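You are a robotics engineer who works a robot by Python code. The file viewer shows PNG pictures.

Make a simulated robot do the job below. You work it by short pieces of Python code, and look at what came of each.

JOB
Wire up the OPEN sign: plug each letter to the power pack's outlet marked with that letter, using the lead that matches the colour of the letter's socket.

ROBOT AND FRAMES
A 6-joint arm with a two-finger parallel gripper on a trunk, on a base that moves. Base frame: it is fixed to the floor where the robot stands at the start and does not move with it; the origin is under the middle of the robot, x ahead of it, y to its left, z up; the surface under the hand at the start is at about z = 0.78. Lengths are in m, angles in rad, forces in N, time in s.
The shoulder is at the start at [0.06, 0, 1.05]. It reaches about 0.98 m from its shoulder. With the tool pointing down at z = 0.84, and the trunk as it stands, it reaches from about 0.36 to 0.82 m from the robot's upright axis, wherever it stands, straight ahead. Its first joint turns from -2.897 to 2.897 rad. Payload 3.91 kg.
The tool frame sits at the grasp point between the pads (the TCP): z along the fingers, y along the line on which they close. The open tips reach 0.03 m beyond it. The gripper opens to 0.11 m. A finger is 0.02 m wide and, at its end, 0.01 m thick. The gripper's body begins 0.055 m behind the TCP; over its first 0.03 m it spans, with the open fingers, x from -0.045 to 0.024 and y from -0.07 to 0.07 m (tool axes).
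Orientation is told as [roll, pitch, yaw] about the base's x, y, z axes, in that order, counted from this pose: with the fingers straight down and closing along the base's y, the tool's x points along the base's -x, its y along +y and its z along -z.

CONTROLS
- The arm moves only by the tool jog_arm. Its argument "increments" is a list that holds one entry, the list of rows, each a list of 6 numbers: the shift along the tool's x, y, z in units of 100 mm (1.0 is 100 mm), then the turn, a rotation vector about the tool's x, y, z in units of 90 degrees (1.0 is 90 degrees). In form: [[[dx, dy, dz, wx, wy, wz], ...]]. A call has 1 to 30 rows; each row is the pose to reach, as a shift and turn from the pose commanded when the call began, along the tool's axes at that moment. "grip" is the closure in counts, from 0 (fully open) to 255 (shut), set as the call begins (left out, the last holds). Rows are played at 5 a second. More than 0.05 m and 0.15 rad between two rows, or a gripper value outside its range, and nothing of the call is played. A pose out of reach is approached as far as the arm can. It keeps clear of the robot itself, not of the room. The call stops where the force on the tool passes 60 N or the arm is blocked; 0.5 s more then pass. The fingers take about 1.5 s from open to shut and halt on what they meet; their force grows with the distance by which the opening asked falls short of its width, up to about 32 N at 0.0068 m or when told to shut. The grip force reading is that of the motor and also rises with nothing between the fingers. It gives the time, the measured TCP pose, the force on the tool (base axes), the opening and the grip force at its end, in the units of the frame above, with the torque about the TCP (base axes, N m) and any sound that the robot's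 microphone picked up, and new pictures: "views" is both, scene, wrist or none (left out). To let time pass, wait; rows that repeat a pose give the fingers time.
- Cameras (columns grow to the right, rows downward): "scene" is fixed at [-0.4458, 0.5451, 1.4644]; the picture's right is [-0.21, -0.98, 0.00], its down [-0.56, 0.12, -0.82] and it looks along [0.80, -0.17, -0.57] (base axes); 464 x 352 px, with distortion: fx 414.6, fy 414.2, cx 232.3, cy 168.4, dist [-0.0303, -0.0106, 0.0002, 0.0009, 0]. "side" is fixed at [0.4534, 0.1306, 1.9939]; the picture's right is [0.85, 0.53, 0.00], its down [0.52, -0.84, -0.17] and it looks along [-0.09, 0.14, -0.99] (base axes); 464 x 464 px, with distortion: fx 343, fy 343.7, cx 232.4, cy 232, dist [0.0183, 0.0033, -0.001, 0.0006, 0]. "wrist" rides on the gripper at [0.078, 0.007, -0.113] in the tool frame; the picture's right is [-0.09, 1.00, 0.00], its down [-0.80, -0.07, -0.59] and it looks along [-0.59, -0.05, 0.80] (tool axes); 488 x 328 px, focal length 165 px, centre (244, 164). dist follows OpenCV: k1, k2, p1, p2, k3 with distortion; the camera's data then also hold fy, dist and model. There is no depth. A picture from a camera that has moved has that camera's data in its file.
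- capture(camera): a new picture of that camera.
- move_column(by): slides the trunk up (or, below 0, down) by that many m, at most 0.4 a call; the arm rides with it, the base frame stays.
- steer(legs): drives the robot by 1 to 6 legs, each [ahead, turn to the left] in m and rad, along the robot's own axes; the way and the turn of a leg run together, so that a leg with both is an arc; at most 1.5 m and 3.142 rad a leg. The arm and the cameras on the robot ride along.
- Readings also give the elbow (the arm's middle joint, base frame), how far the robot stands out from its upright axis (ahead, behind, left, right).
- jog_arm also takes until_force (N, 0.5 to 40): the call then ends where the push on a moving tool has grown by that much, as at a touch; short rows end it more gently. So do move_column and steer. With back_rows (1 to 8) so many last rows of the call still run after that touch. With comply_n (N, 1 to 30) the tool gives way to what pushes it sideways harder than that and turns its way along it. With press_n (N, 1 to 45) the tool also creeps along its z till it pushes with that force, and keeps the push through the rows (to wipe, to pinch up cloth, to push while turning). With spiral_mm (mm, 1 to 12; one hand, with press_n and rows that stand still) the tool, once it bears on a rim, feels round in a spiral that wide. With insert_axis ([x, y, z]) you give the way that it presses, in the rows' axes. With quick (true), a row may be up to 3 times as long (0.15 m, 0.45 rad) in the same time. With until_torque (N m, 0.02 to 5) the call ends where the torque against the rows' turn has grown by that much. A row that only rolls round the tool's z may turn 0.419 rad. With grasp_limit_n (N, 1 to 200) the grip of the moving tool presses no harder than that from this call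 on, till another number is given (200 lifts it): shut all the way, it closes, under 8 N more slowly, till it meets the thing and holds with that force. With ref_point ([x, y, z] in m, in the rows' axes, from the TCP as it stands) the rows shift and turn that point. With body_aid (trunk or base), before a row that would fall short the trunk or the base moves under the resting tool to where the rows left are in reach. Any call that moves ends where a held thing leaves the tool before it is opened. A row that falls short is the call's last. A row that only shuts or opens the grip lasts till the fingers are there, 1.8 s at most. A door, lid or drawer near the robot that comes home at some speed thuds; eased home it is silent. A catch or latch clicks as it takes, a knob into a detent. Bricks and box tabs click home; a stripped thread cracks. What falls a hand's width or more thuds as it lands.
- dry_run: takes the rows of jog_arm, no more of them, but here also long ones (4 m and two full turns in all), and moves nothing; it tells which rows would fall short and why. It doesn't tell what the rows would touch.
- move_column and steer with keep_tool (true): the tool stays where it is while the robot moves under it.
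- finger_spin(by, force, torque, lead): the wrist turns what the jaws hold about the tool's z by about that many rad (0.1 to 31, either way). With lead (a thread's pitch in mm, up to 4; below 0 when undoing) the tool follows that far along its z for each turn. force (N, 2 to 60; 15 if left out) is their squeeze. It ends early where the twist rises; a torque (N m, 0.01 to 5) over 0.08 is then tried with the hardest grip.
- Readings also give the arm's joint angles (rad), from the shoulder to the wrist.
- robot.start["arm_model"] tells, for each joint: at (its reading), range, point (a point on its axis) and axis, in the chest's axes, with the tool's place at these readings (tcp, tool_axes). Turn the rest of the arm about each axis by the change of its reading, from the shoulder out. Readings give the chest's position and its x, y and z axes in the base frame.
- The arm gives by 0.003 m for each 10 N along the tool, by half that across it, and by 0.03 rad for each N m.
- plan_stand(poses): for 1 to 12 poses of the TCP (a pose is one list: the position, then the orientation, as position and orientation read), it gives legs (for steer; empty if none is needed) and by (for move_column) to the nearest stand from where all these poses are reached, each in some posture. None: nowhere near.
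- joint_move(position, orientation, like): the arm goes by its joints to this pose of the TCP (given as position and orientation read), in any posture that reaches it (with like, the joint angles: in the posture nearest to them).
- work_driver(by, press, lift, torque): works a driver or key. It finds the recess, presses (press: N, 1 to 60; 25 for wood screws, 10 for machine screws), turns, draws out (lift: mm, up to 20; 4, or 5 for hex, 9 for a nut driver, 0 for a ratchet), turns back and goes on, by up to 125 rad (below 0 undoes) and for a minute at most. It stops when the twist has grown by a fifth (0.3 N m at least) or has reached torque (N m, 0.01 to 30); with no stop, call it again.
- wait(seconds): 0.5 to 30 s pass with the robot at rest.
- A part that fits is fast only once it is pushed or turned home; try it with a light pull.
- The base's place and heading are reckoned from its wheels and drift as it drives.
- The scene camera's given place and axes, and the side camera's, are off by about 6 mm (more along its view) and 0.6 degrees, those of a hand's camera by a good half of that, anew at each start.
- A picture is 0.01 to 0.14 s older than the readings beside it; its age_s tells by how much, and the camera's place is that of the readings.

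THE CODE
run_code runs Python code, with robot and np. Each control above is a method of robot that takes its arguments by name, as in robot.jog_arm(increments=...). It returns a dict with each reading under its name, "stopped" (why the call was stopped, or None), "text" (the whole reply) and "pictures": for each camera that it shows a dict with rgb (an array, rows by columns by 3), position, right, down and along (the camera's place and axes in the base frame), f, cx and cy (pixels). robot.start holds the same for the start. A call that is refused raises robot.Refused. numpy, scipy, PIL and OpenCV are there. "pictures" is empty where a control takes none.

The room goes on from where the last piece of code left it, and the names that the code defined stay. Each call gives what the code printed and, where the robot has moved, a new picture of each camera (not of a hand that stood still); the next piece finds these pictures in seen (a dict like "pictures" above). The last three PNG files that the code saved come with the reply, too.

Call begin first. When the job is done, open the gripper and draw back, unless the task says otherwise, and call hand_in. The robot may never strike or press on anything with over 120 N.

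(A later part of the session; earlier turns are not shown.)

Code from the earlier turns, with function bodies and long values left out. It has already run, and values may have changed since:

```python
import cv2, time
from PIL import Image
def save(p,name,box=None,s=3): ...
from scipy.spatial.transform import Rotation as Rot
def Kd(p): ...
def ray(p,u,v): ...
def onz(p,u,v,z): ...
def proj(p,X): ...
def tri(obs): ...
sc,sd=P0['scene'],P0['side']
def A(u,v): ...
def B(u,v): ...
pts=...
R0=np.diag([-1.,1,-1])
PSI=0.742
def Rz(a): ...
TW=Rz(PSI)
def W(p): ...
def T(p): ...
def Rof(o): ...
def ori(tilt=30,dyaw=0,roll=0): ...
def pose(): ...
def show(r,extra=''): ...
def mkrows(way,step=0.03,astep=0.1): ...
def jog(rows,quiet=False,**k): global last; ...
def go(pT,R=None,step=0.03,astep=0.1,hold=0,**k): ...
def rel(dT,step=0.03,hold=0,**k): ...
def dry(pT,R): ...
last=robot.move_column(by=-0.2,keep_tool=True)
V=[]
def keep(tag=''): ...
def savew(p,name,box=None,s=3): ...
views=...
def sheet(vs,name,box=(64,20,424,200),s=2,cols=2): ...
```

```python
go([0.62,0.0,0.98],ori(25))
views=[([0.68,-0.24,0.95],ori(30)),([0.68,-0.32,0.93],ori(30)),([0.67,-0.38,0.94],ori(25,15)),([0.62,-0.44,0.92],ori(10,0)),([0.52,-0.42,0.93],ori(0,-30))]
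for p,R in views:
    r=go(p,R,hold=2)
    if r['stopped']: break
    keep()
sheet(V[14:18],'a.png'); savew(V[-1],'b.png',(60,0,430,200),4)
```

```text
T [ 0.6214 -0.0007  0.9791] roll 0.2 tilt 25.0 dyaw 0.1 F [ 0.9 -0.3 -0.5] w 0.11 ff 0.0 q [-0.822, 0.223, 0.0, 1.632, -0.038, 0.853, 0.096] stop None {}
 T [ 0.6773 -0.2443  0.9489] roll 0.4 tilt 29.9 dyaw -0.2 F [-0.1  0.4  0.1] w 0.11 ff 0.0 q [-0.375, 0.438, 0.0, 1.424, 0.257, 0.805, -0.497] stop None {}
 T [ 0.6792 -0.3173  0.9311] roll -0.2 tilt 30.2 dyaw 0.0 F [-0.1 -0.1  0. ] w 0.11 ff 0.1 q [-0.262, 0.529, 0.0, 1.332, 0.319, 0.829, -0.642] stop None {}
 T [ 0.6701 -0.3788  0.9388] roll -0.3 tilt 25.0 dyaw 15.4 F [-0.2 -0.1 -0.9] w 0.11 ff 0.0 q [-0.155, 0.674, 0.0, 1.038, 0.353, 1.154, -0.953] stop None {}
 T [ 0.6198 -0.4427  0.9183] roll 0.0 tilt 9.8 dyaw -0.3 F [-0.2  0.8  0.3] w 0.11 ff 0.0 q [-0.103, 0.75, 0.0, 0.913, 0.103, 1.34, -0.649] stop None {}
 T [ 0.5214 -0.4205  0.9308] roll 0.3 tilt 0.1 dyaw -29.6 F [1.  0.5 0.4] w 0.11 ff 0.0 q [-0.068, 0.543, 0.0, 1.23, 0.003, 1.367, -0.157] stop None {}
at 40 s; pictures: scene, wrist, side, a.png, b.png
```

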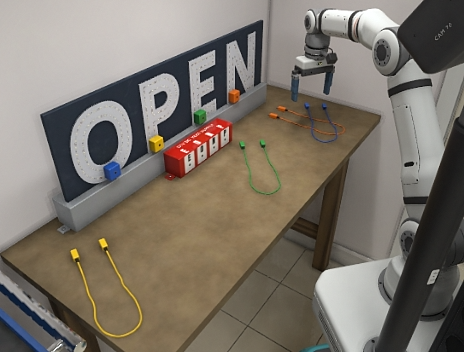

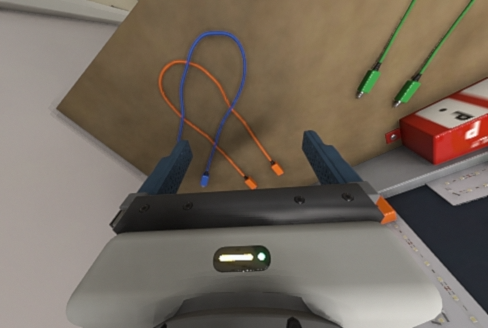

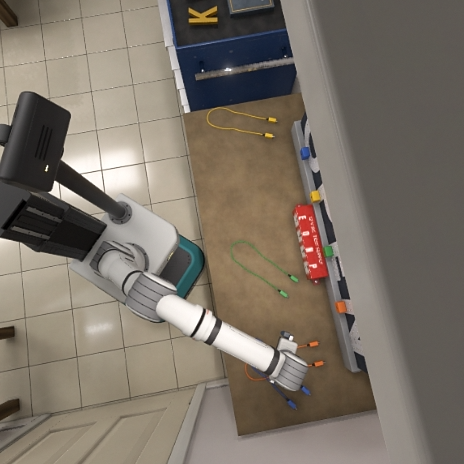

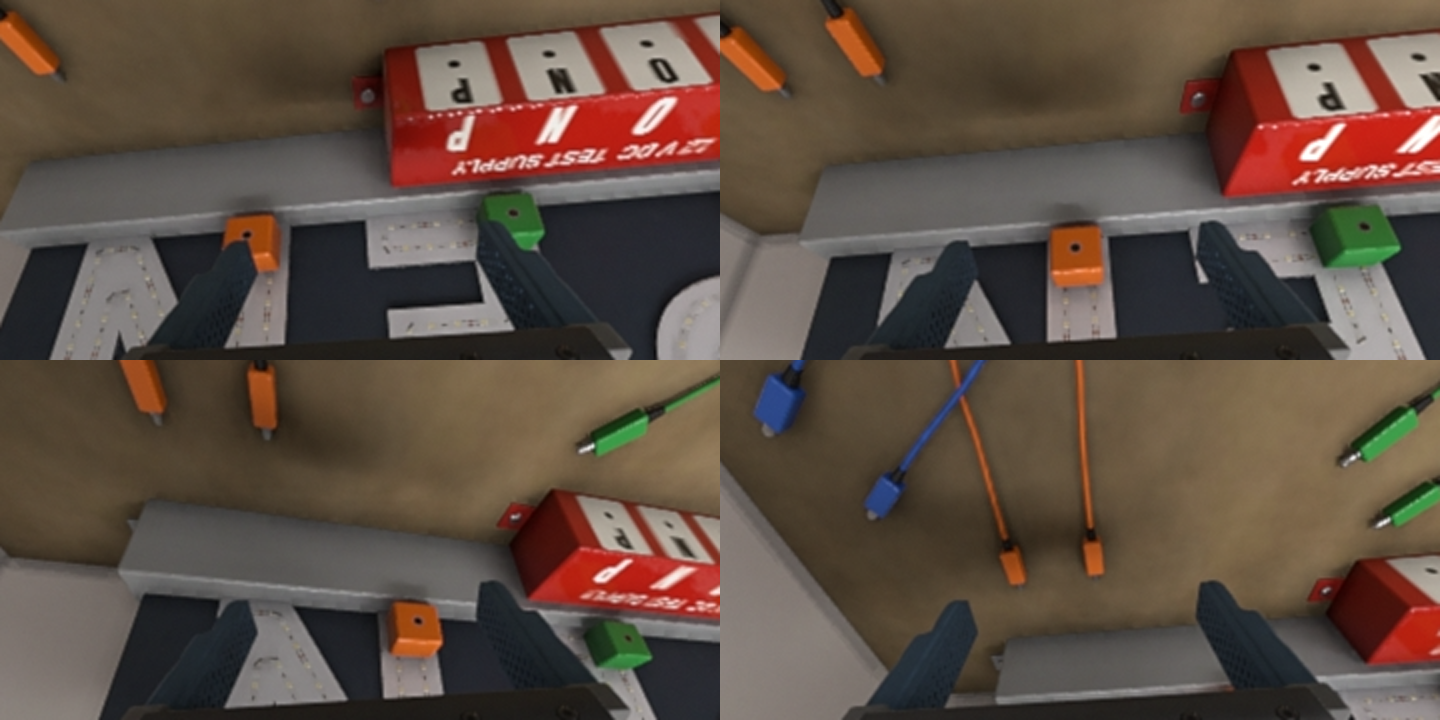

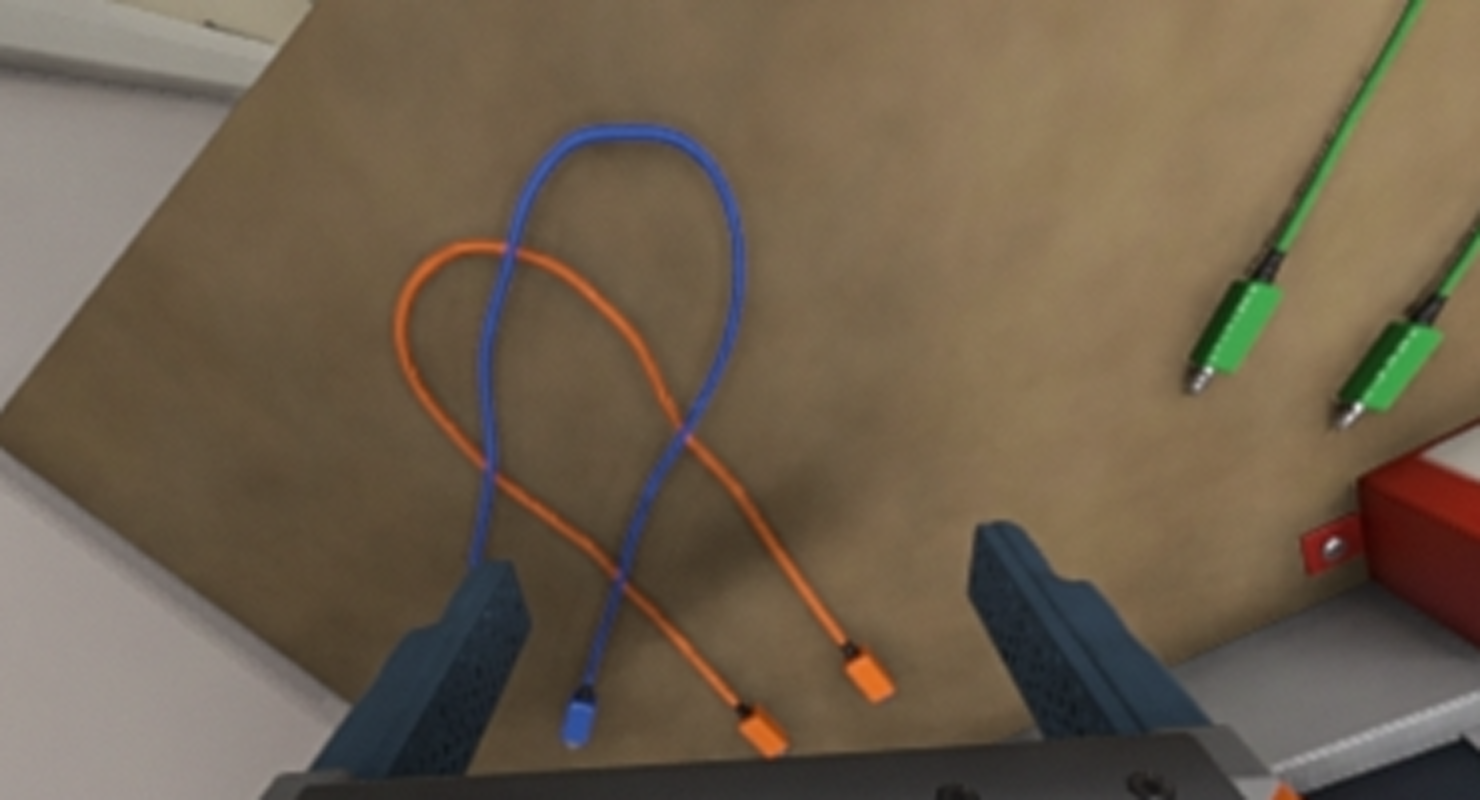

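```python
from scipy.optimize import least_squares
raw={1:{'N':(321,233),'O':(409,227)},
2:{'P':(1050,222),'N':(1131,230),'E':(1271,243),'sN':(812,349)},
3:{'N':(269,621),'O':(334,598),'E':(411,574)},
4:{'P':(993,591),'N':(1057,586),'O':(1123,580),'E':(1191,575),'sE':(1039,696),'sN':(824,708)},
5:{'P':(255,900),'N':(330,894),'O':(406,887),'E':(485,881),'sE':(321,1006),'sN':(122,1019)},
6:{'P':(1009,867),'N':(1074,909),'O':(1125,942),'E':(1165,969),'sE':(1006,1012)},
7:{'E':(424,1222),'O':(369,1273),'N':(327,1311),'P':(294,1341),'sP':(590,1286)},
8:{'P':(285,74),'N':(376,65),'O':(470,55),'E':(569,45),'sN':(97,241),'sE':(355,221),'sP':(651,199)},
9:{'P':(833,93),'N':(919,85),'O':(1007,75),'E':(1098,66),'sE':(914,234),'sP':(1193,213)},
10:{'N':(78,482),'O':(166,473),'E':(255,463),'sE':(86,630),'sP':(361,607),'sO':(608,586)},
11:{'O':(778,457),'E':(864,450),'sP':(971,590),'sO':(1203,573)},
12:{'sP':(126,988),'sO':(360,971)},
13:{'sO':(1014,984),'sP':(875,1025)},
14:{'P':(454,64),'N':(548,54),'O':(646,43),'sE':(513,212),'sN':(247,234)},
15:{'P':(1314,67),'N':(1419,57),'sN':(1075,247),'sE':(1364,226)},
16:{'P':(608,515),'N':(670,524),'sN':(418,621),'sE':(629,637)}}
def darkc(im,u,v,r=3):
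    g=im.astype(float).max(2) 
    g=im.astype(float)@[.3,.59,.11]
    for it in range(4):
        iu,iv=int(round(u)),int(round(v))
        yy,xx=np.mgrid[iv-5:iv+6,iu-5:iu+6]; w=g[iv-5:iv+6,iu-5:iu+6]
        d=np.hypot(xx-u,yy-v); bg=np.median(w[(d>r)&(d<r+1.3)]); mn=w[d<r].min()
        k=np.clip(bg-0.25*(bg-mn)-w,0,None)*(d<=r)
        u,v=(k*xx).sum()/k.sum(),(k*yy).sum()/k.sum()
    return u,v
obs=[]
for i,d in raw.items():
    for k,(x,y) in d.items():
        u=64+((x%720)+.5)/2-.5; v=20+((y%360)+.5)/2-.5
        u2,v2=darkc(V[i]['rgb'],u,v)
        if np.hypot(u2-u,v2-v)>1: print('far',i,k,u2-u,v2-v); u2,v2=u,v
        obs.append((i,k,u2,v2))
names=['E','O','N','P','sO','sP','sE','sN']
X0={k:tri([(V[i],u,v) for i,kk,u,v in obs if kk==k]) for k in names}
for k in names: print(k,T(X0[k][0]),max(X0[k][1]))
def camR(p): return np.stack([p['right'],p['down'],p['along']],1)
ct=np.array([v['R'].T@(v['position']-v['tcp']) for v in V]); print(ct.mean(0),ct.std(0))
cr=Rot.from_matrix([v['R'].T@camR(v) for v in V]); print(np.degrees((cr.mean().inv()*cr).as_rotvec()).std(0))
CT0,CR0=ct.mean(0),cr.mean().as_matrix()
ids=sorted(raw)
def unpack(x): return x[:3],x[3:6],x[6],x[7:9],x[9:33].reshape(8,3),x[33:].reshape(-1,6)
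def res(x,sp=0.0004,sr=0.002):
    dt,dr,f,c,X,dp=unpack(x); out=[]
    Rc=CR0@Rot.from_rotvec(dr).as_matrix()
    for i,k,u,v in obs:
        j=ids.index(i); R=Rot.from_rotvec(dp[j,3:]).as_matrix()@V[i]['R']; P=V[i]['tcp']+dp[j,:3]
        q=Rc.T@(R.T@(X[names.index(k)]-P)-CT0-dt)
        out+=[(244+c[0]+f*q[0]/q[2]-u)/.2,(164+c[1]+f*q[1]/q[2]-v)/.2]
    return np.r_[out,dt/0.003,dr/0.006,(f-164.6)/0.5,(c+.25)/.5,dp[:,:3].ravel()/sp,dp[:,3:].ravel()/sr]
x0=np.r_[np.zeros(6),164.6,0,0,np.array([X0[k][0] for k in names]).ravel(),np.zeros(6*len(ids))]
s=least_squares(res,x0,x_scale='jac'); dt,dr,f,c,X,dp=unpack(s.x)
print('rms',np.sqrt(np.mean(s.fun[:2*len(obs)]**2))*.2,dt,np.degrees(dr),f,c); print(dp.std(0))
cov=np.linalg.inv(s.jac.T@s.jac); print(np.sqrt(np.diag(cov))[:33])
for k,x in zip(names,X): print(k,T(x))
```

```text
far 1 O -1.3758423773790014 -0.3908953224652407
far 3 N 0.3793328912553591 -1.301413377075761
far 4 P -0.9163492230293286 -0.4965945960146314
E [ 0.6853 -0.0132  0.807 ] 0.0028
O [ 0.6848 -0.0688  0.8073] 0.0025
N [ 0.6846 -0.1252  0.8073] 0.0029
P [ 0.6845 -0.1807  0.8069] 0.003
sO [0.7399 0.1981 0.8802] 0.0012
sP [0.7391 0.0427 0.8803] 0.0017
sE [ 0.7376 -0.1445  0.8806] 0.003
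sN [ 0.7371 -0.323   0.8801] 0.0012
[ 0.0787  0.0071 -0.1132] [0.001  0.001  0.0009]
[0.0757 0.0611 0.0492]
rms 0.13978556566208464 [ 0.0019 -0.0009  0.0004] [ 0.1833 -0.0138 -0.0867] 164.31596516316316 [-0.2685 -0.31  ]
[0.0004 0.0004 0.0003 0.0011 0.0009 0.0011]
[0.0008 0.0008 0.0011 0.0025 0.0012 0.001  0.4272 0.3334 0.3676 0.0005 0.0005 0.0011 0.0005 0.0005 0.0011 0.0005 0.0005 0.0011 0.0005 0.0005 0.0011
 0.0006 0.0006 0.0011 0.0005 0.0005 0.0011 0.0005 0.0005 0.0011 0.0006 0.0005 0.0011]
E [ 0.6834 -0.0134  0.8049]
O [ 0.6831 -0.0692  0.805 ]
N [ 0.683  -0.1254  0.805 ]
P [ 0.6831 -0.1813  0.8046]
sO [0.737  0.1974 0.8791]
sP [0.7365 0.0423 0.879 ]
sE [ 0.7362 -0.1451  0.8788]
sN [ 0.7359 -0.3238  0.8786]
at 40 s; pictures: none, as the robot has not moved
```

```python
print(last['text'])
c=robot.capture(camera='wrist'); print(c['text']); print({k:v for k,v in c['pictures']['wrist'].items() if k!='rgb'})
for i in range(3):
    r=robot.wait(seconds=0.5); p=robot.capture(camera='wrist')['pictures']['wrist']
    print(r['position'],r['orientation'],p['position'],p['along'],Rof(r['orientation']).T@(p['position']-np.array(r['position'])))
print(ct)
```

```text
clock: 40.2
position: [0.6685, 0.0424, 0.9308]
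orientation: [0.005, -0.002, 0.225]
ft_force: [0.4, 1.1, 0.4]
mean force: [-0.86, 0.39, -0.42]
ft_torque: [0.01, -0.01, 0.01]
width: 0.11
finger_force: 0.0
joint angles: [-0.068, 0.543, 0.0, 1.23, 0.003, 1.367, -0.157]
elbow: [0.2946, 0.0171, 1.1716]
joints allow a turn about the tool's z of: [3.142, -2.793]
trunk travel left (down, up): [-0.275, 0.335]
robot x, y, heading: [0.0033, -0.0026, -0.002]
stands out: [0.715, 0.26, 0.269, 0.263]
chest position: [0.0002, -0.0006, 0.8506]
chest axes: [[1.0, 0.0, -0.0003], [0.0, 1.0, 0.0], [0.0003, 0.0, 1.0]]
taken
{'position': array([0.5885, 0.0309, 1.0438]), 'right': array([-0.137 ,  0.9905,  0.0046]), 'down': array([0.7958, 0.1073, 0.596 ]), 'along': array([ 0.5899,  0.0853, -0.8029]), 'f': 164.6, 'cx': 244.0, 'cy': 164.0, 'age_s': 0.054}
[0.6683, 0.0423, 0.9309] [0.005, -0.002, 0.225] [0.5884 0.0307 1.0439] [ 0.5896  0.0859 -0.8031] [ 0.0802  0.0071 -0.1131]
[0.6683, 0.0423, 0.9309] [0.005, -0.002, 0.225] [0.5884 0.0307 1.0439] [ 0.5896  0.086  -0.8031] [ 0.0802  0.0071 -0.1131]
[0.6683, 0.0423, 0.9308] [0.005, -0.002, 0.225] [0.5884 0.0307 1.0439] [ 0.5896  0.086  -0.8031] [ 0.0802  0.0071 -0.1132]
[[ 0.0798  0.0071 -0.1138]
 [ 0.0793  0.0063 -0.1147]
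 [ 0.0792  0.0064 -0.1129]
 [ 0.0783  0.0055 -0.1133]
 [ 0.0793  0.0053 -0.1147]
 [ 0.0774  0.0066 -0.1131]
 [ 0.0782  0.0082 -0.1114]
 [ 0.0782  0.0074 -0.1138]
 [ 0.0796  0.0076 -0.1127]
 [ 0.0772  0.0069 -0.1144]
 [ 0.0771  0.0057 -0.1128]
 [ 0.0788  0.0095 -0.1116]
 [ 0.0773  0.0076 -0.1135]
 [ 0.0786  0.0075 -0.1131]
 [ 0.0784  0.0075 -0.1122]
 [ 0.0791  0.0069 -0.1118]
 [ 0.0783  0.0069 -0.1135]
 [ 0.0806  0.0084 -0.1137]
 [ 0.0803  0.0072 -0.1131]]
at 42 s; pictures: scene, wrist, side
```

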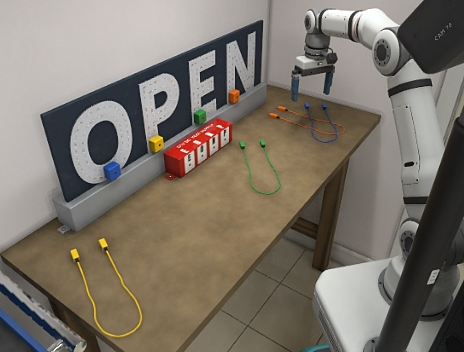

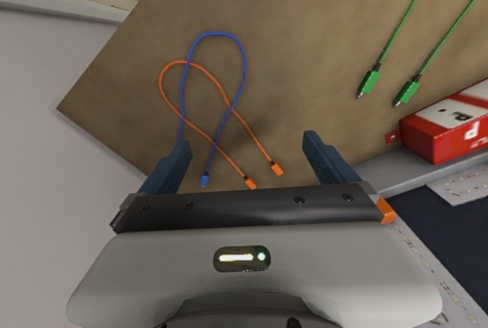

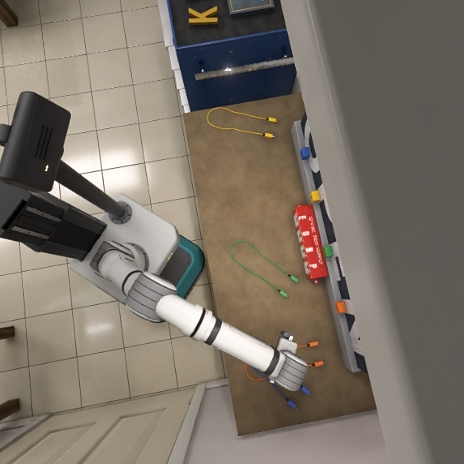

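```python
for v in V: v['tcp_r'],v['R_r']=v['tcp'].copy(),v['R'].copy()
for mode in ['cam','mean','tcp']:
    for v in V:
        Rcam=camR(v)@CR0.T; U,_,Vt=np.linalg.svd(Rcam); Rcam=U@Vt; Pcam=v['position']-Rcam@CT0
        if mode=='cam': v['tcp'],v['R']=Pcam,Rcam
        elif mode=='tcp': v['tcp'],v['R']=v['tcp_r'],v['R_r']
        else: v['tcp'],v['R']=(Pcam+v['tcp_r'])/2,Rot.from_matrix([Rcam,v['R_r']]).mean().as_matrix()
    s=least_squares(lambda x:res(x,0.0007,0.002),x0,x_scale='jac'); dt,dr,f,c,X,dp=unpack(s.x)
    print(mode,'cost',s.cost,'rms',np.sqrt(np.mean(s.fun[:2*len(obs)]**2))*.2,CT0+dt,np.degrees(dr),f,c,dp.std(0))
    print(np.array([T(x) for x in X]).T)
```

```text
cam cost 51.56868974825904 rms 0.13359352828617857 [ 0.0806  0.0062 -0.115 ] [ 0.175  -0.0712 -0.0908] 164.42454267337553 [-0.4138 -0.5201] [0.0007 0.0003 0.0006 0.0008 0.0009 0.0007]
[[ 0.6832  0.6828  0.6826  0.6826  0.7373  0.7365  0.7357  0.7349]
 [-0.0136 -0.0696 -0.1258 -0.1817  0.1976  0.0423 -0.1455 -0.324 ]
 [ 0.8069  0.8071  0.8072  0.8069  0.8811  0.8812  0.8811  0.8811]]
mean cost 40.488029802042114 rms 0.1277829530832185 [ 0.0806  0.0063 -0.1139] [ 0.1863 -0.0476 -0.0937] 164.4055042489546 [-0.3209 -0.422 ] [0.0005 0.0003 0.0004 0.0007 0.0007 0.0006]
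[[ 0.6833  0.683   0.6828  0.6828  0.7371  0.7365  0.7359  0.7353]
 [-0.0135 -0.0694 -0.1256 -0.1815  0.1976  0.0423 -0.1453 -0.3238]
 [ 0.8059  0.8061  0.8062  0.8058  0.8801  0.8801  0.88    0.88  ]]
tcp cost 43.211761857187994 rms 0.12625129035956764 [ 0.0806  0.0064 -0.1128] [ 0.1981 -0.0238 -0.0967] 164.38945011198382 [-0.2294 -0.3233] [0.0005 0.0005 0.0004 0.0007 0.0007 0.0007]
[[ 0.6834  0.6831  0.683   0.6831  0.737   0.7366  0.7362  0.7357]
 [-0.0134 -0.0692 -0.1254 -0.1812  0.1975  0.0424 -0.145  -0.3237]
 [ 0.8049  0.8051  0.8051  0.8047  0.8792  0.879   0.8789  0.8788]]
at 42 s; pictures: none, as the robot has not moved
```

```python
for v in V:
    Rcam=camR(v)@CR0.T; U,_,Vt=np.linalg.svd(Rcam); Rcam=U@Vt; Pcam=v['position']-Rcam@CT0
    v['tcp'],v['R']=(Pcam+v['tcp_r'])/2,Rot.from_matrix([Rcam,v['R_r']]).mean().as_matrix()
s=least_squares(lambda x:res(x,0.0006,0.0015),x0,x_scale='jac'); dt,dr,FF,cc,X,dp=unpack(s.x)
CT=CT0+dt; CR=CR0@Rot.from_rotvec(dr).as_matrix(); CX,CY=244+cc[0],164+cc[1]
H={k:T(x) for k,x in zip(names,X)}
def fix(v):
    Rc=v['R']@CR
    v.update(position=v['tcp']+v['R']@CT,right=Rc[:,0],down=Rc[:,1],along=Rc[:,2],f=FF,cx=CX,cy=CY)
    return v
for j,i in enumerate(ids):
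    V[i]['tcp']=V[i]['tcp']+dp[j,:3]; V[i]['R']=Rot.from_rotvec(dp[j,3:]).as_matrix()@V[i]['R']
for v in V: fix(v)
def keep(tag=''):
    p=dict(robot.capture(camera='wrist')['pictures']['wrist']); P,R=pose()
    Rcam=camR(p)@CR0.T; U,_,Vt=np.linalg.svd(Rcam); Rcam=U@Vt; Pcam=p['position']-Rcam@CT0
    p.update(tcp=(P+Pcam)/2,R=Rot.from_matrix([Rcam,R]).mean().as_matrix(),tag=tag,width=last['width'])
    V.append(fix(p)); return V[-1]
# finger tips as a check of the mount
Ident=fix(dict(tcp=np.zeros(3),R=np.eye(3),rgb=V[12]['rgb']))
print(proj(Ident,[[0.01,0.055,0.03],[0.01,0.065,0.03],[-0.01,0.055,0.03],[0.01,-0.055,0.03],[0.01,-0.065,0.03],[-0.01,-0.055,0.03]]))
n0=len(V)
for p,R in [([0.62,-0.28,0.89],ori(0,-50)),([0.60,-0.25,0.86],ori(20,-50)),([0.63,-0.26,0.87],ori(20,30)),([0.64,-0.24,0.88],ori(0,-10))]:
    r=go(p,R,hold=2)
    if r['stopped']: break
    keep()
sheet(V[n0:],'a.png',box=(124,0,364,180),s=3)
def overlay(v,name,polys=(),dots=(),box=(164,60,324,190),s=8,ret=False):
    im=cv2.resize(np.ascontiguousarray(v['rgb'][box[1]:box[3],box[0]:box[2]]),None,fx=s,fy=s,interpolation=cv2.INTER_CUBIC)
    tf=lambda q:((np.array(q)-[box[0],box[1]]+.5)*s-.5)
    for q in polys: cv2.polylines(im,[np.round(tf(q)*16).astype(np.int32)],True,(255,0,255),1,cv2.LINE_AA,4)
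    for q in dots: cv2.drawMarker(im,tuple(int(round(a)) for a in tf(q)),(0,255,255),cv2.MARKER_CROSS,9,1)
    if ret: return im
    Image.fromarray(im).save(name)
overlay(Ident,'b.png',dots=proj(Ident,[[a,b,c] for a in(-.01,.01) for b in(-.065,-.055,.055,.065) for c in (0.03,0.0)]),box=(130,110,380,200),s=6)
```

```text
[[302.069  129.8644]
 [312.8684 129.0146]
 [299.6566 148.0726]
 [187.9789 138.8422]
 [178.0164 139.6261]
 [193.4362 155.8217]]
 T [ 0.6211 -0.2794  0.8896] roll -0.3 tilt -0.0 dyaw -50.4 F [-0.1 -0.   0.1] w 0.11 ff 0.1 q [-0.351, 0.6, 0.0, 1.248, -0.002, 1.295, 0.487] stop None {}
 T [ 0.5978 -0.2502  0.8609] roll 0.2 tilt 19.9 dyaw -50.1 F [ 0.2 -0.3  0. ] w 0.11 ff 0.0 q [-0.445, 0.403, 0.0, 1.686, -0.264, 0.773, 0.74] stop None {}
 T [ 0.6316 -0.2591  0.8688] roll -0.1 tilt 19.9 dyaw 30.3 F [-0.9  0.  -0.1] w 0.11 ff 0.0 q [-0.293, 0.52, 0.0, 1.473, 0.347, 0.977, -1.15] stop None {}
 T [ 0.6389 -0.2407  0.8786] roll 0.3 tilt 0.1 dyaw -10.3 F [-0.1 -0.1  1. ] w 0.11 ff 0.0 q [-0.415, 0.616, 0.0, 1.246, 0.005, 1.278, -0.15] stop None {}
at 50 s; pictures: scene, wrist, side, a.png, b.png
```

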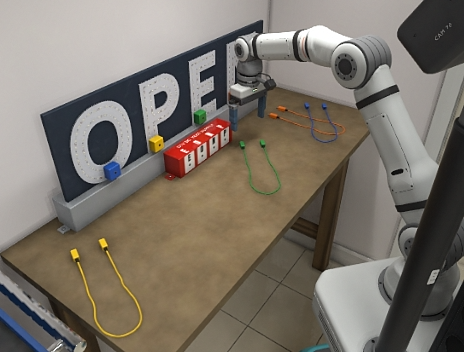

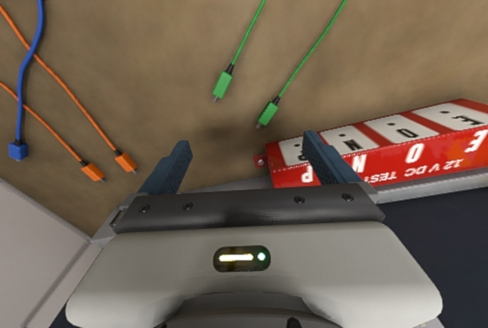

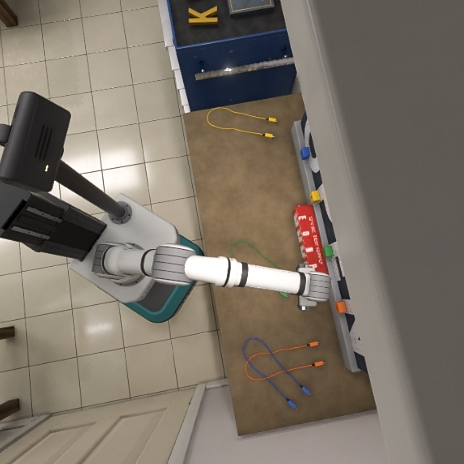

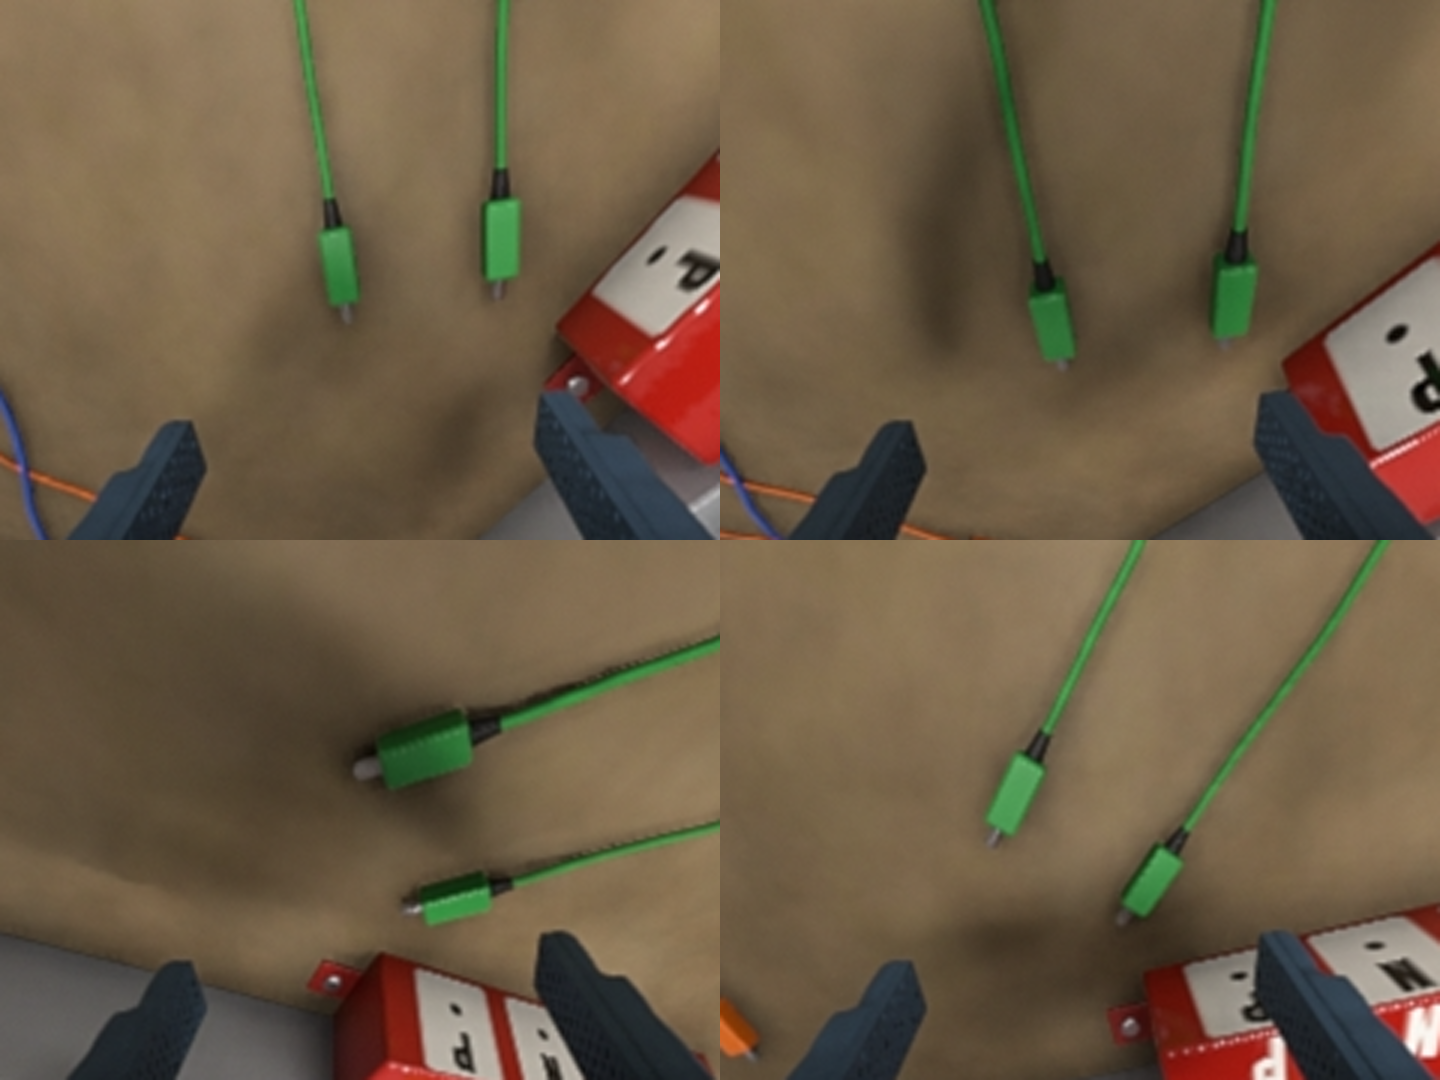

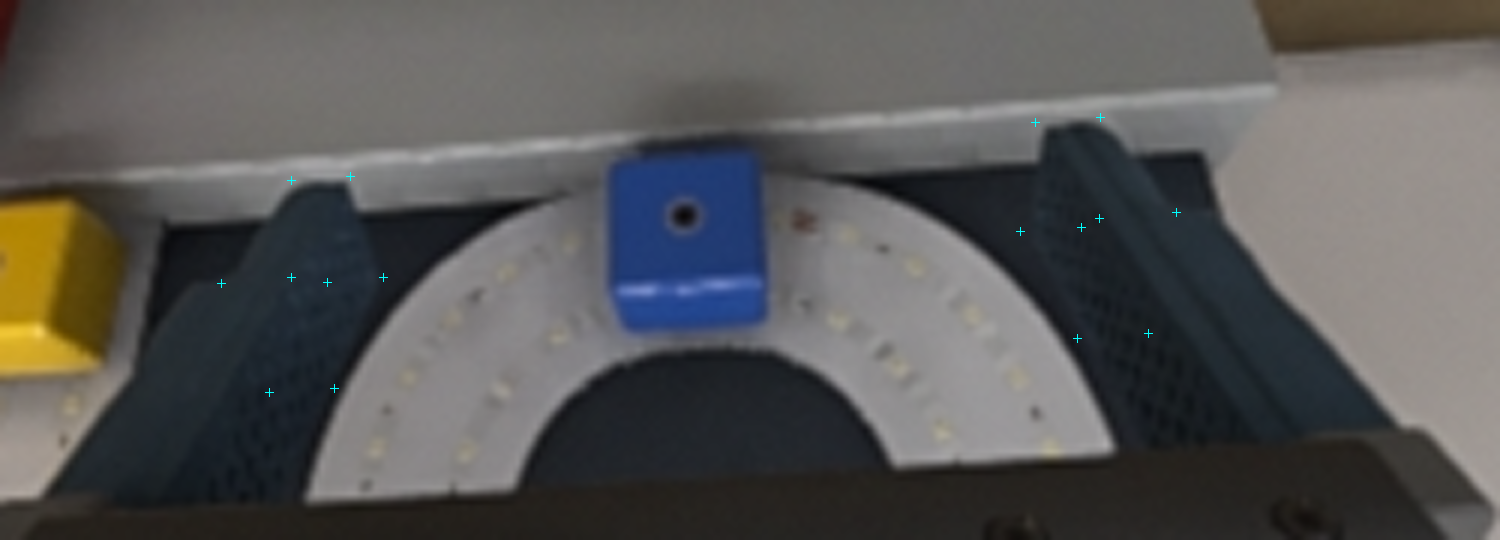

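```python
from scipy import ndimage as ndi
def score(im,col):
    im=im.astype(np.float32); r,g,b=im[...,0],im[...,1],im[...,2]
    if col=='g': return g-np.maximum(r,b)+10
    if col=='b': return b-np.maximum(r,g)+10
    if col=='y': return np.minimum(r,g*1.25)-2.0*b
    if col=='o': return r-1.35*g+5
def contour(v,col,uv,S=4,half=26,frac=0.45):
    u0,v0=int(round(uv[0])),int(round(uv[1])); x0_,y0_=max(0,u0-half),max(0,v0-half)
    im=v['rgb'][y0_:v0+half,x0_:u0+half]
    sc_=cv2.resize(score(im,col),None,fx=S,fy=S,interpolation=cv2.INTER_CUBIC)
    c=(int((uv[1]-y0_+.5)*S),int((uv[0]-x0_+.5)*S))
    pk=np.percentile(sc_[max(0,c[0]-3*S):c[0]+3*S,max(0,c[1]-3*S):c[1]+3*S],80); bg=np.median(sc_)
    m=(sc_>bg+frac*(pk-bg)).astype(np.uint8)
    m=cv2.morphologyEx(m,cv2.MORPH_OPEN,cv2.getStructuringElement(cv2.MORPH_ELLIPSE,(3*S+1,3*S+1)))
    lab,n=ndi.label(m); idx=ndi.distance_transform_edt(lab==0,return_indices=True)[1]
    m=(lab==lab[idx[0][c],idx[1][c]]).astype(np.uint8)
    cs=max(cv2.findContours(m,cv2.RETR_EXTERNAL,cv2.CHAIN_APPROX_NONE)[0],key=len)
    hull=cv2.convexHull(cs); m2=np.zeros_like(m); cv2.fillConvexPoly(m2,hull,1)
    cs=max(cv2.findContours(m2,cv2.RETR_EXTERNAL,cv2.CHAIN_APPROX_NONE)[0],key=len)[::3,0]
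    return (cs+.5)/S-.5+[x0_,y0_]
SG=np.array([[a,b,c] for a in(-.5,.5) for b in(-.5,.5) for c in(-.5,.5)])
def corners(cT,yaw,dims,pitch=0,roll=0):
    Rm=Rot.from_euler('xyz',[roll,pitch,yaw]).as_matrix()
    return (cT+(SG*dims)@Rm.T)@TW.T
def hullof(v,C):
    q=proj(v,C); return q[cv2.convexHull(q.astype(np.float32),returnPoints=False)[:,0]]
def sdist(h,pts_):
    e=np.roll(h,-1,0)-h; nrm=np.stack([e[:,1],-e[:,0]],1); nrm/=np.linalg.norm(nrm,axis=1)[:,None]+1e-12
    if (nrm[0]@(h.mean(0)-h[0]))>0: nrm=-nrm
    return ((pts_[:,None,:]-h[None])*nrm[None]).sum(2).max(1)
vs=V[n0:n0+4]+[V[2],V[6]]
uv0={'g1':[(124+501/3,238/3),(124+(1233-720)/3,297/3),(124+455/3,(898-540)/3),(124+(1152-720)/3,(880-540)/3),(64+(1010-720)/2,20+140/2),(64+(1008-720)/2,20+(762-720)/2)],
     'g2':[(124+338/3,266/3),(124+(1052-720)/3,322/3),(124+425/3,(748-540)/3),(124+(1015-720)/3,(793-540)/3)]}
cons={k:[contour(v,'g',uv) for v,uv in zip(vs,l)] for k,l in uv0.items()}
def rs(x):
    out=[]
    for j,k in enumerate(['g1','g2']):
        C=corners(np.r_[x[3*j:3*j+2],x[6]],x[3*j+2],x[7:10])
        for v,c in zip(vs,cons[k]): out+=list(sdist(hullof(v,C),c))
    return np.array(out)
s=least_squares(rs,[0.64,-0.207,-0.9,0.595,-0.25,-0.8,0.787,0.028,0.013,0.013],x_scale=[.001,.001,.03,.001,.001,.03,.001,.001,.001,.001],loss='soft_l1',f_scale=.4)
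print(s.x,np.degrees(s.x[[2,5]]),s.fun.std())
x=s.x
ims=[]
for j,k in enumerate(['g1','g2']):
    C=corners(np.r_[x[3*j:3*j+2],x[6]],x[3*j+2],x[7:10])
    d=np.array([np.cos(x[3*j+2]),np.sin(x[3*j+2]),0])
    for v,c in list(zip(vs,cons[k]))[:4]:
        u,w=c.mean(0).astype(int)
        ims.append(overlay(v,'',polys=[hullof(v,C)],dots=proj(v,[W(np.r_[x[3*j:3*j+2],x[6]]+d*a) for a in (0.02,0.025,0.03)]),box=(u-24,w-30,u+24,w+30),s=8,ret=True))
Image.fromarray(np.vstack([np.hstack(ims[:4]),np.hstack(ims[4:])])).save('a.png')
# cable length from the side view
cab=[(388,156),(340,148),(290,135),(250,128),(215,112),(185,112),(158,128),(150,155),(160,178),(195,192),(250,195),(290,205),(330,211),(374,219)]
pp=np.array([onz(*B(*q),0.785) for q in cab]); print('cable',np.linalg.norm(np.diff(pp,axis=0),axis=1).sum())
```

```text
[ 0.6375 -0.2106 -0.7953  0.5909 -0.2545 -0.8211  0.7895  0.0274  0.0128  0.0069] [-45.5646 -47.0464] 0.529881996163156
cable 0.488166476044868
at 50 s; pictures: a.png
```

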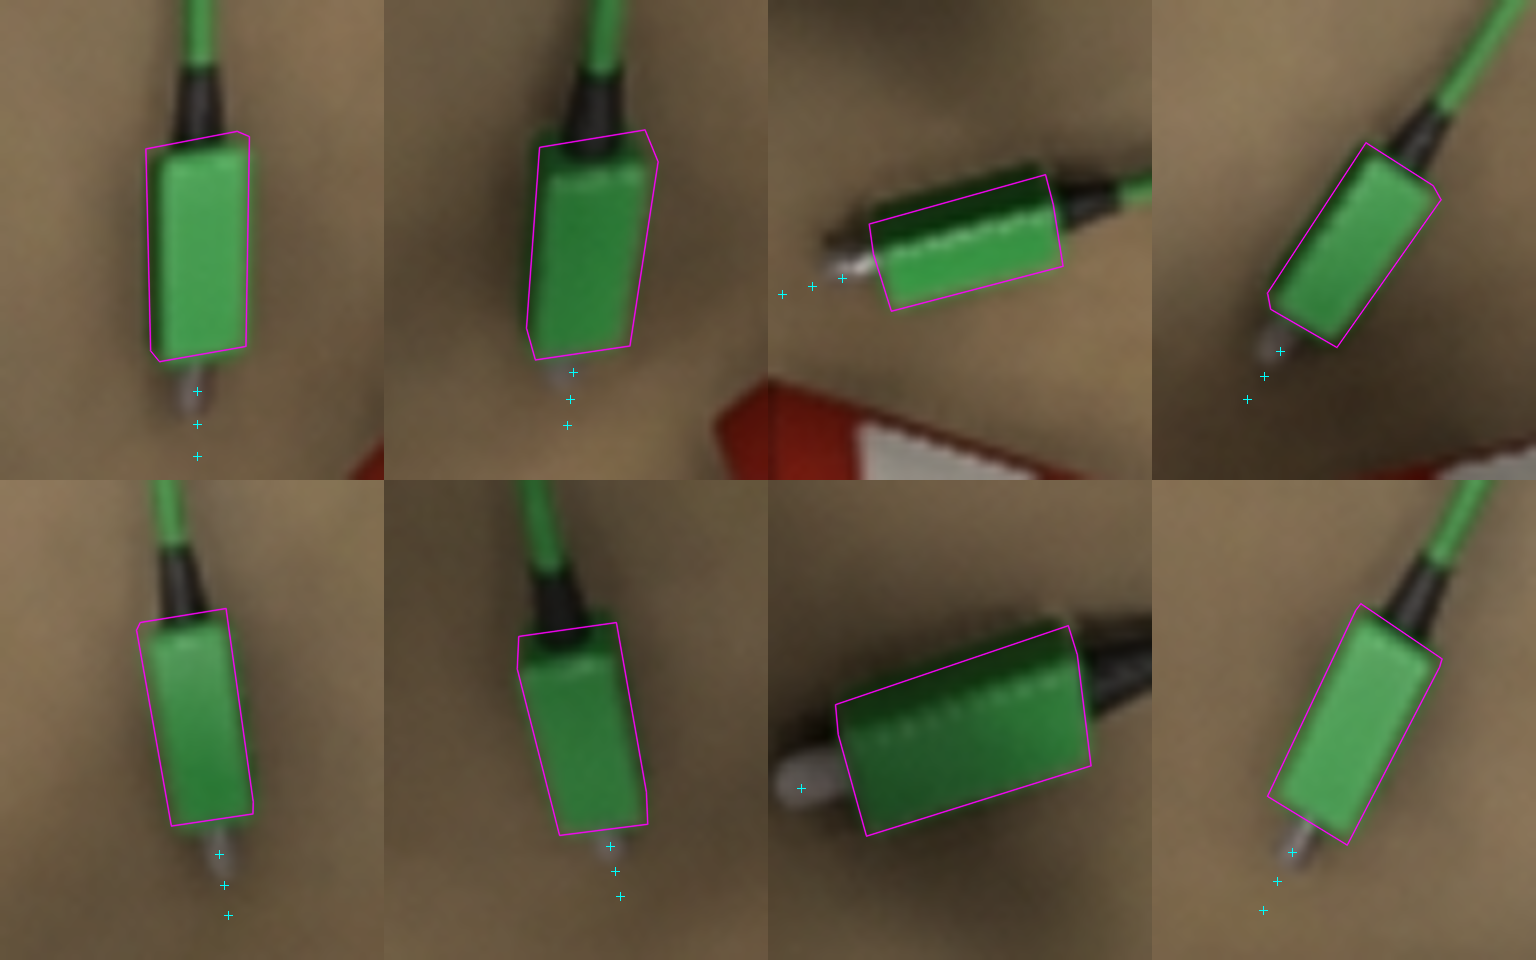

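```python
DIM=np.array([0.028,0.012,0.012]); ZP=0.787; TILT=20; OFF=0.010
_score0=score
def score(im,col):
    s_=im.astype(np.float32).sum(2)
    s_=cv2.GaussianBlur(s_,(0,0),0.8)
    return _score0(im,col)/(s_+120)*300
def cnt(w): return int(round(255*(1-w/0.11)))
def fitplug(vs,col,g,z=None,show_=True,name='a.png'):
    z=ZP if z is None else z
    x=np.array(g,float)
    for it in range(2):
        cs=[contour(v,col,proj(v,W([x[0],x[1],z+.003]))[0]) for v in vs]
        f=lambda x:np.concatenate([sdist(hullof(v,corners(np.r_[x[:2],z],x[2],DIM)),c)-x[3] for v,c in zip(vs,cs)]+[[x[3]*3]])
        s=least_squares(f,np.r_[x[:3],0],x_scale=[.001,.001,.03,.3],loss='soft_l1',f_scale=.4); x=s.x[:3]
    print('plug',x[:2],'yaw %.1f'%np.degrees(x[2]),'res %.2f grow %.2f'%(s.fun.std(),s.x[3]))
    if show_:
        ims=[]; d=np.array([np.cos(x[2]),np.sin(x[2]),0])
        for v,c in zip(vs,cs):
            u,w=c.mean(0).astype(int); u=int(np.clip(u,40,448)); w=int(np.clip(w,45,280))
            ims.append(overlay(v,'',polys=[hullof(v,corners(np.r_[x[:2],z],x[2],DIM))],dots=proj(v,[W(np.r_[x[:2],z]+d*a) for a in (0.0235,-0.026)]),box=(u-40,w-45,u+40,w+40),s=7,ret=True))
        Image.fromarray(np.hstack(ims)).save(name)
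    return x
def above(x,z): return [x[0]-OFF*np.cos(x[2]),x[1]-OFF*np.sin(x[2]),z],ori(TILT,np.degrees(x[2]))
g1=fitplug(V[n0:n0+4],'g',[0.6375,-0.2106,-0.795],name='b.png')
go([0.63,-0.22,0.88],ori(20,-45),grip=cnt(0.036),hold=3)
go(*above(g1,0.845),hold=2); v=keep()
g1=fitplug([v],'g',g1)
```

```text
plug [ 0.6381 -0.2107] yaw -46.1 res 0.70 grow -0.17
 T [ 0.6306 -0.2199  0.8812] roll -0.3 tilt 20.2 dyaw -44.9 F [ 0.2 -0.7  0. ] w 0.0358 ff 0.0 q [-0.508, 0.429, 0.0, 1.587, -0.25, 0.84, 0.691] stop None {}
 T [ 0.6334 -0.2023  0.8437] roll -0.3 tilt 19.9 dyaw -46.0 F [ 0.4  0.3 -0.2] w 0.0358 ff 0.1 q [-0.539, 0.466, 0.0, 1.632, -0.284, 0.775, 0.78] stop None {}
plug [ 0.6379 -0.2108] yaw -44.8 res 0.67 grow 0.15
at 53 s; pictures: scene, wrist, side, a.png
```

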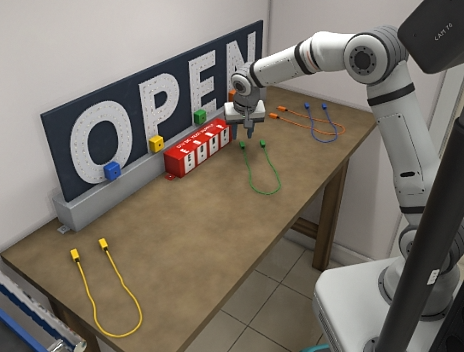

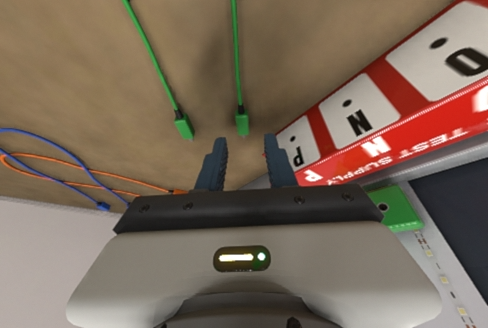

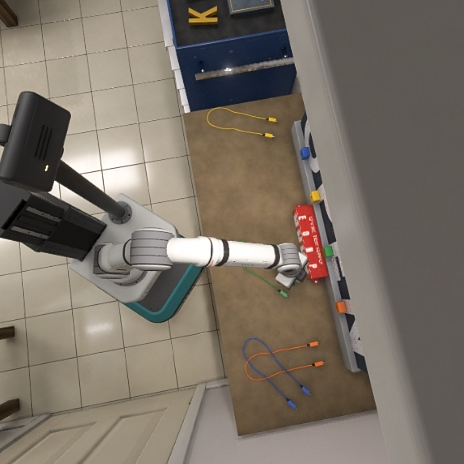

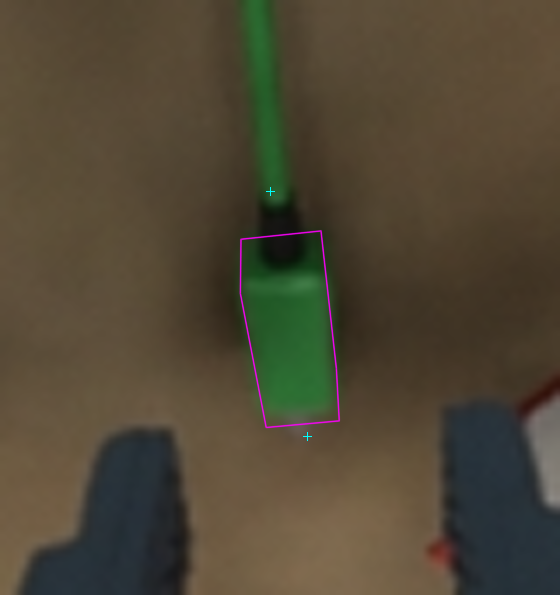

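```python
g1[2]=np.radians(-47)
go(*above(g1,0.822),hold=2); 
r=rel([0,0,-0.014],step=0.001,until_force=3); print(r['text'])
v=keep(); print(T(v['tcp'])); fitplug([v],'g',g1)
```

```text
T [ 0.6302 -0.2047  0.8255] roll 0.3 tilt 20.2 dyaw -46.8 F [0.  0.6 0.1] w 0.0358 ff 0.0 q [-0.534, 0.48, 0.0, 1.669, -0.295, 0.721, 0.803] stop None {}
 T [ 0.6284 -0.2039  0.8122] roll 0.2 tilt 20.0 dyaw -46.8 F [-1.3  0.1  0.6] w 0.0358 ff 0.2 q [-0.534, 0.492, 0.0, 1.689, -0.307, 0.691, 0.819] stop stopped in row 14: the force on the tool changed by as much as was asked; the commanded pose now lies on the row's line, as far along as the tool got {}
clock: 57.6
position: [0.601, 0.2744, 0.8122]
orientation: [0.004, -0.349, -0.074]
ft_force: [-1.0, -0.8, 0.6]
ft_torque: [-0.02, 0.01, -0.02]
width: 0.0358
finger_force: 0.2
joint angles: [-0.534, 0.492, 0.0, 1.689, -0.307, 0.691, 0.819]
elbow: [0.2517, 0.1121, 1.1849]
joints allow a turn about the tool's z of: [2.094, -3.84]
trunk travel left (down, up): [-0.276, 0.334]
robot x, y, heading: [0.0033, -0.0026, -0.002]
stands out: [0.624, 0.26, 0.338, 0.263]
chest position: [0.0001, -0.0006, 0.8506]
chest axes: [[1.0, 0.0, -0.0001], [0.0, 1.0, 0.0], [0.0001, 0.0, 1.0]]
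stopped in row 14: the force on the tool changed by as much as was asked; the commanded pose now lies on the row's line, as far along as the tool got
[ 0.6283 -0.2038  0.8118]
plug [ 0.6383 -0.211 ] yaw -47.8 res 0.66 grow 0.16
at 58 s; pictures: scene, wrist, side, a.png
```

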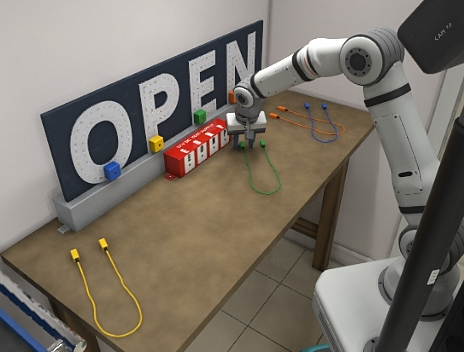

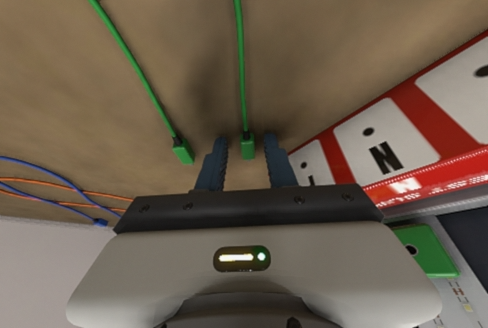

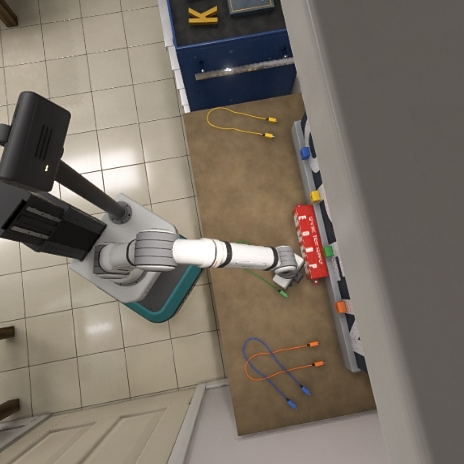

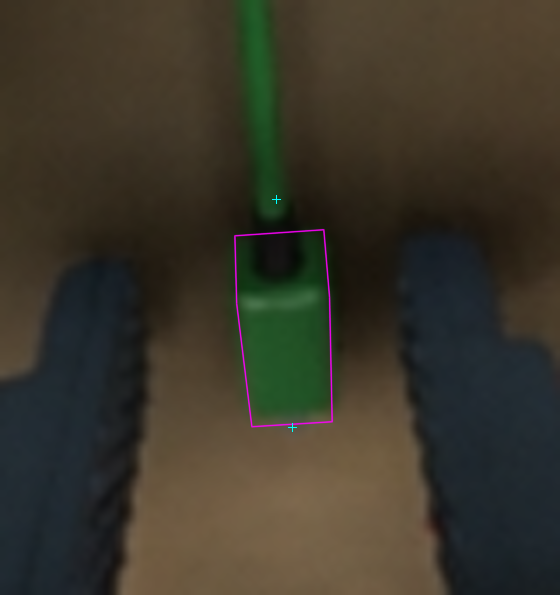

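```python
AM=robot.start['arm_model']
def FK(r):
    q=np.array(r['joint angles'])-np.array(AM['at']); Rm=np.eye(3); t=np.zeros(3)
    for i in range(7):
        a=np.array(AM['axis'][i],float)
        if np.linalg.norm(a)<.5: continue
        Ri=Rot.from_rotvec(a/np.linalg.norm(a)*q[i]).as_matrix(); pt=np.array(AM['point'][i])
        t=t+Rm@(pt-Ri@pt); Rm=Rm@Ri
    return T(Rm@np.array(AM['tcp'])+t+np.array(r['chest position']))
def show(r,extra=''):
    o=np.degrees(r['orientation'])
    snd=[l for l in r['text'].split('\n') if 'sound' in l or 'hear' in l or 'click' in l or 'thud' in l]
    F=r.get('mean force',r['ft_force'])
    print(extra,'T',T(r['position']),'FK',FK(r),'r/t/y %.1f %.1f %.1f'%(o[0],-o[1],o[2]-np.degrees(PSI)),'F',T(F).round(1),'w',r['width'],'ff',r['finger_force'],'q5 %.2f'%r['joint angles'][5],r['stopped'] or '',snd or '')
show(last)
a=np.radians(-47); fw=np.array([np.cos(a),np.sin(a),0]); lf=np.array([-np.sin(a),np.cos(a),0])
rel(0.002*fw+0.0015*lf+[0,0,0.001],hold=2); v1=keep()
jog([[0.]*6]*6,grip=255); v2=keep()
rel([0,0,0.025],step=0.008,hold=2); v3=keep()
sheet([v1,v2,v3],'a.png',box=(204,100,284,190),s=7,cols=3)
```

```text
T [ 0.6284 -0.2039  0.8122] FK [ 0.6278 -0.2048  0.8119] r/t/y 0.2 20.0 -46.8 F [-1.3  0.1  0.6] w 0.0358 ff 0.2 q5 0.69 stopped in row 14: the force on the tool changed by as much as was asked; the commanded pose now lies on the row's line, as far along as the tool got 
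 T [ 0.6324 -0.2041  0.8122] FK [ 0.6311 -0.2052  0.8131] r/t/y 0.2 20.0 -46.8 F [-0.1  0.3  0.3] w 0.0358 ff 0.0 q5 0.70  
 T [ 0.6311 -0.2039  0.8128] FK [ 0.6307 -0.2051  0.8132] r/t/y 0.2 20.0 -46.8 F [-0.1  0.1 -0. ] w 0.0115 ff 32.5 q5 0.70  
 T [ 0.6295 -0.2052  0.8376] FK [ 0.6304 -0.205   0.8375] r/t/y 0.3 20.0 -46.8 F [0.4 0.2 0.4] w 0.0115 ff 31.9 q5 0.75
at 62 s; pictures: scene, wrist, side, a.png
```

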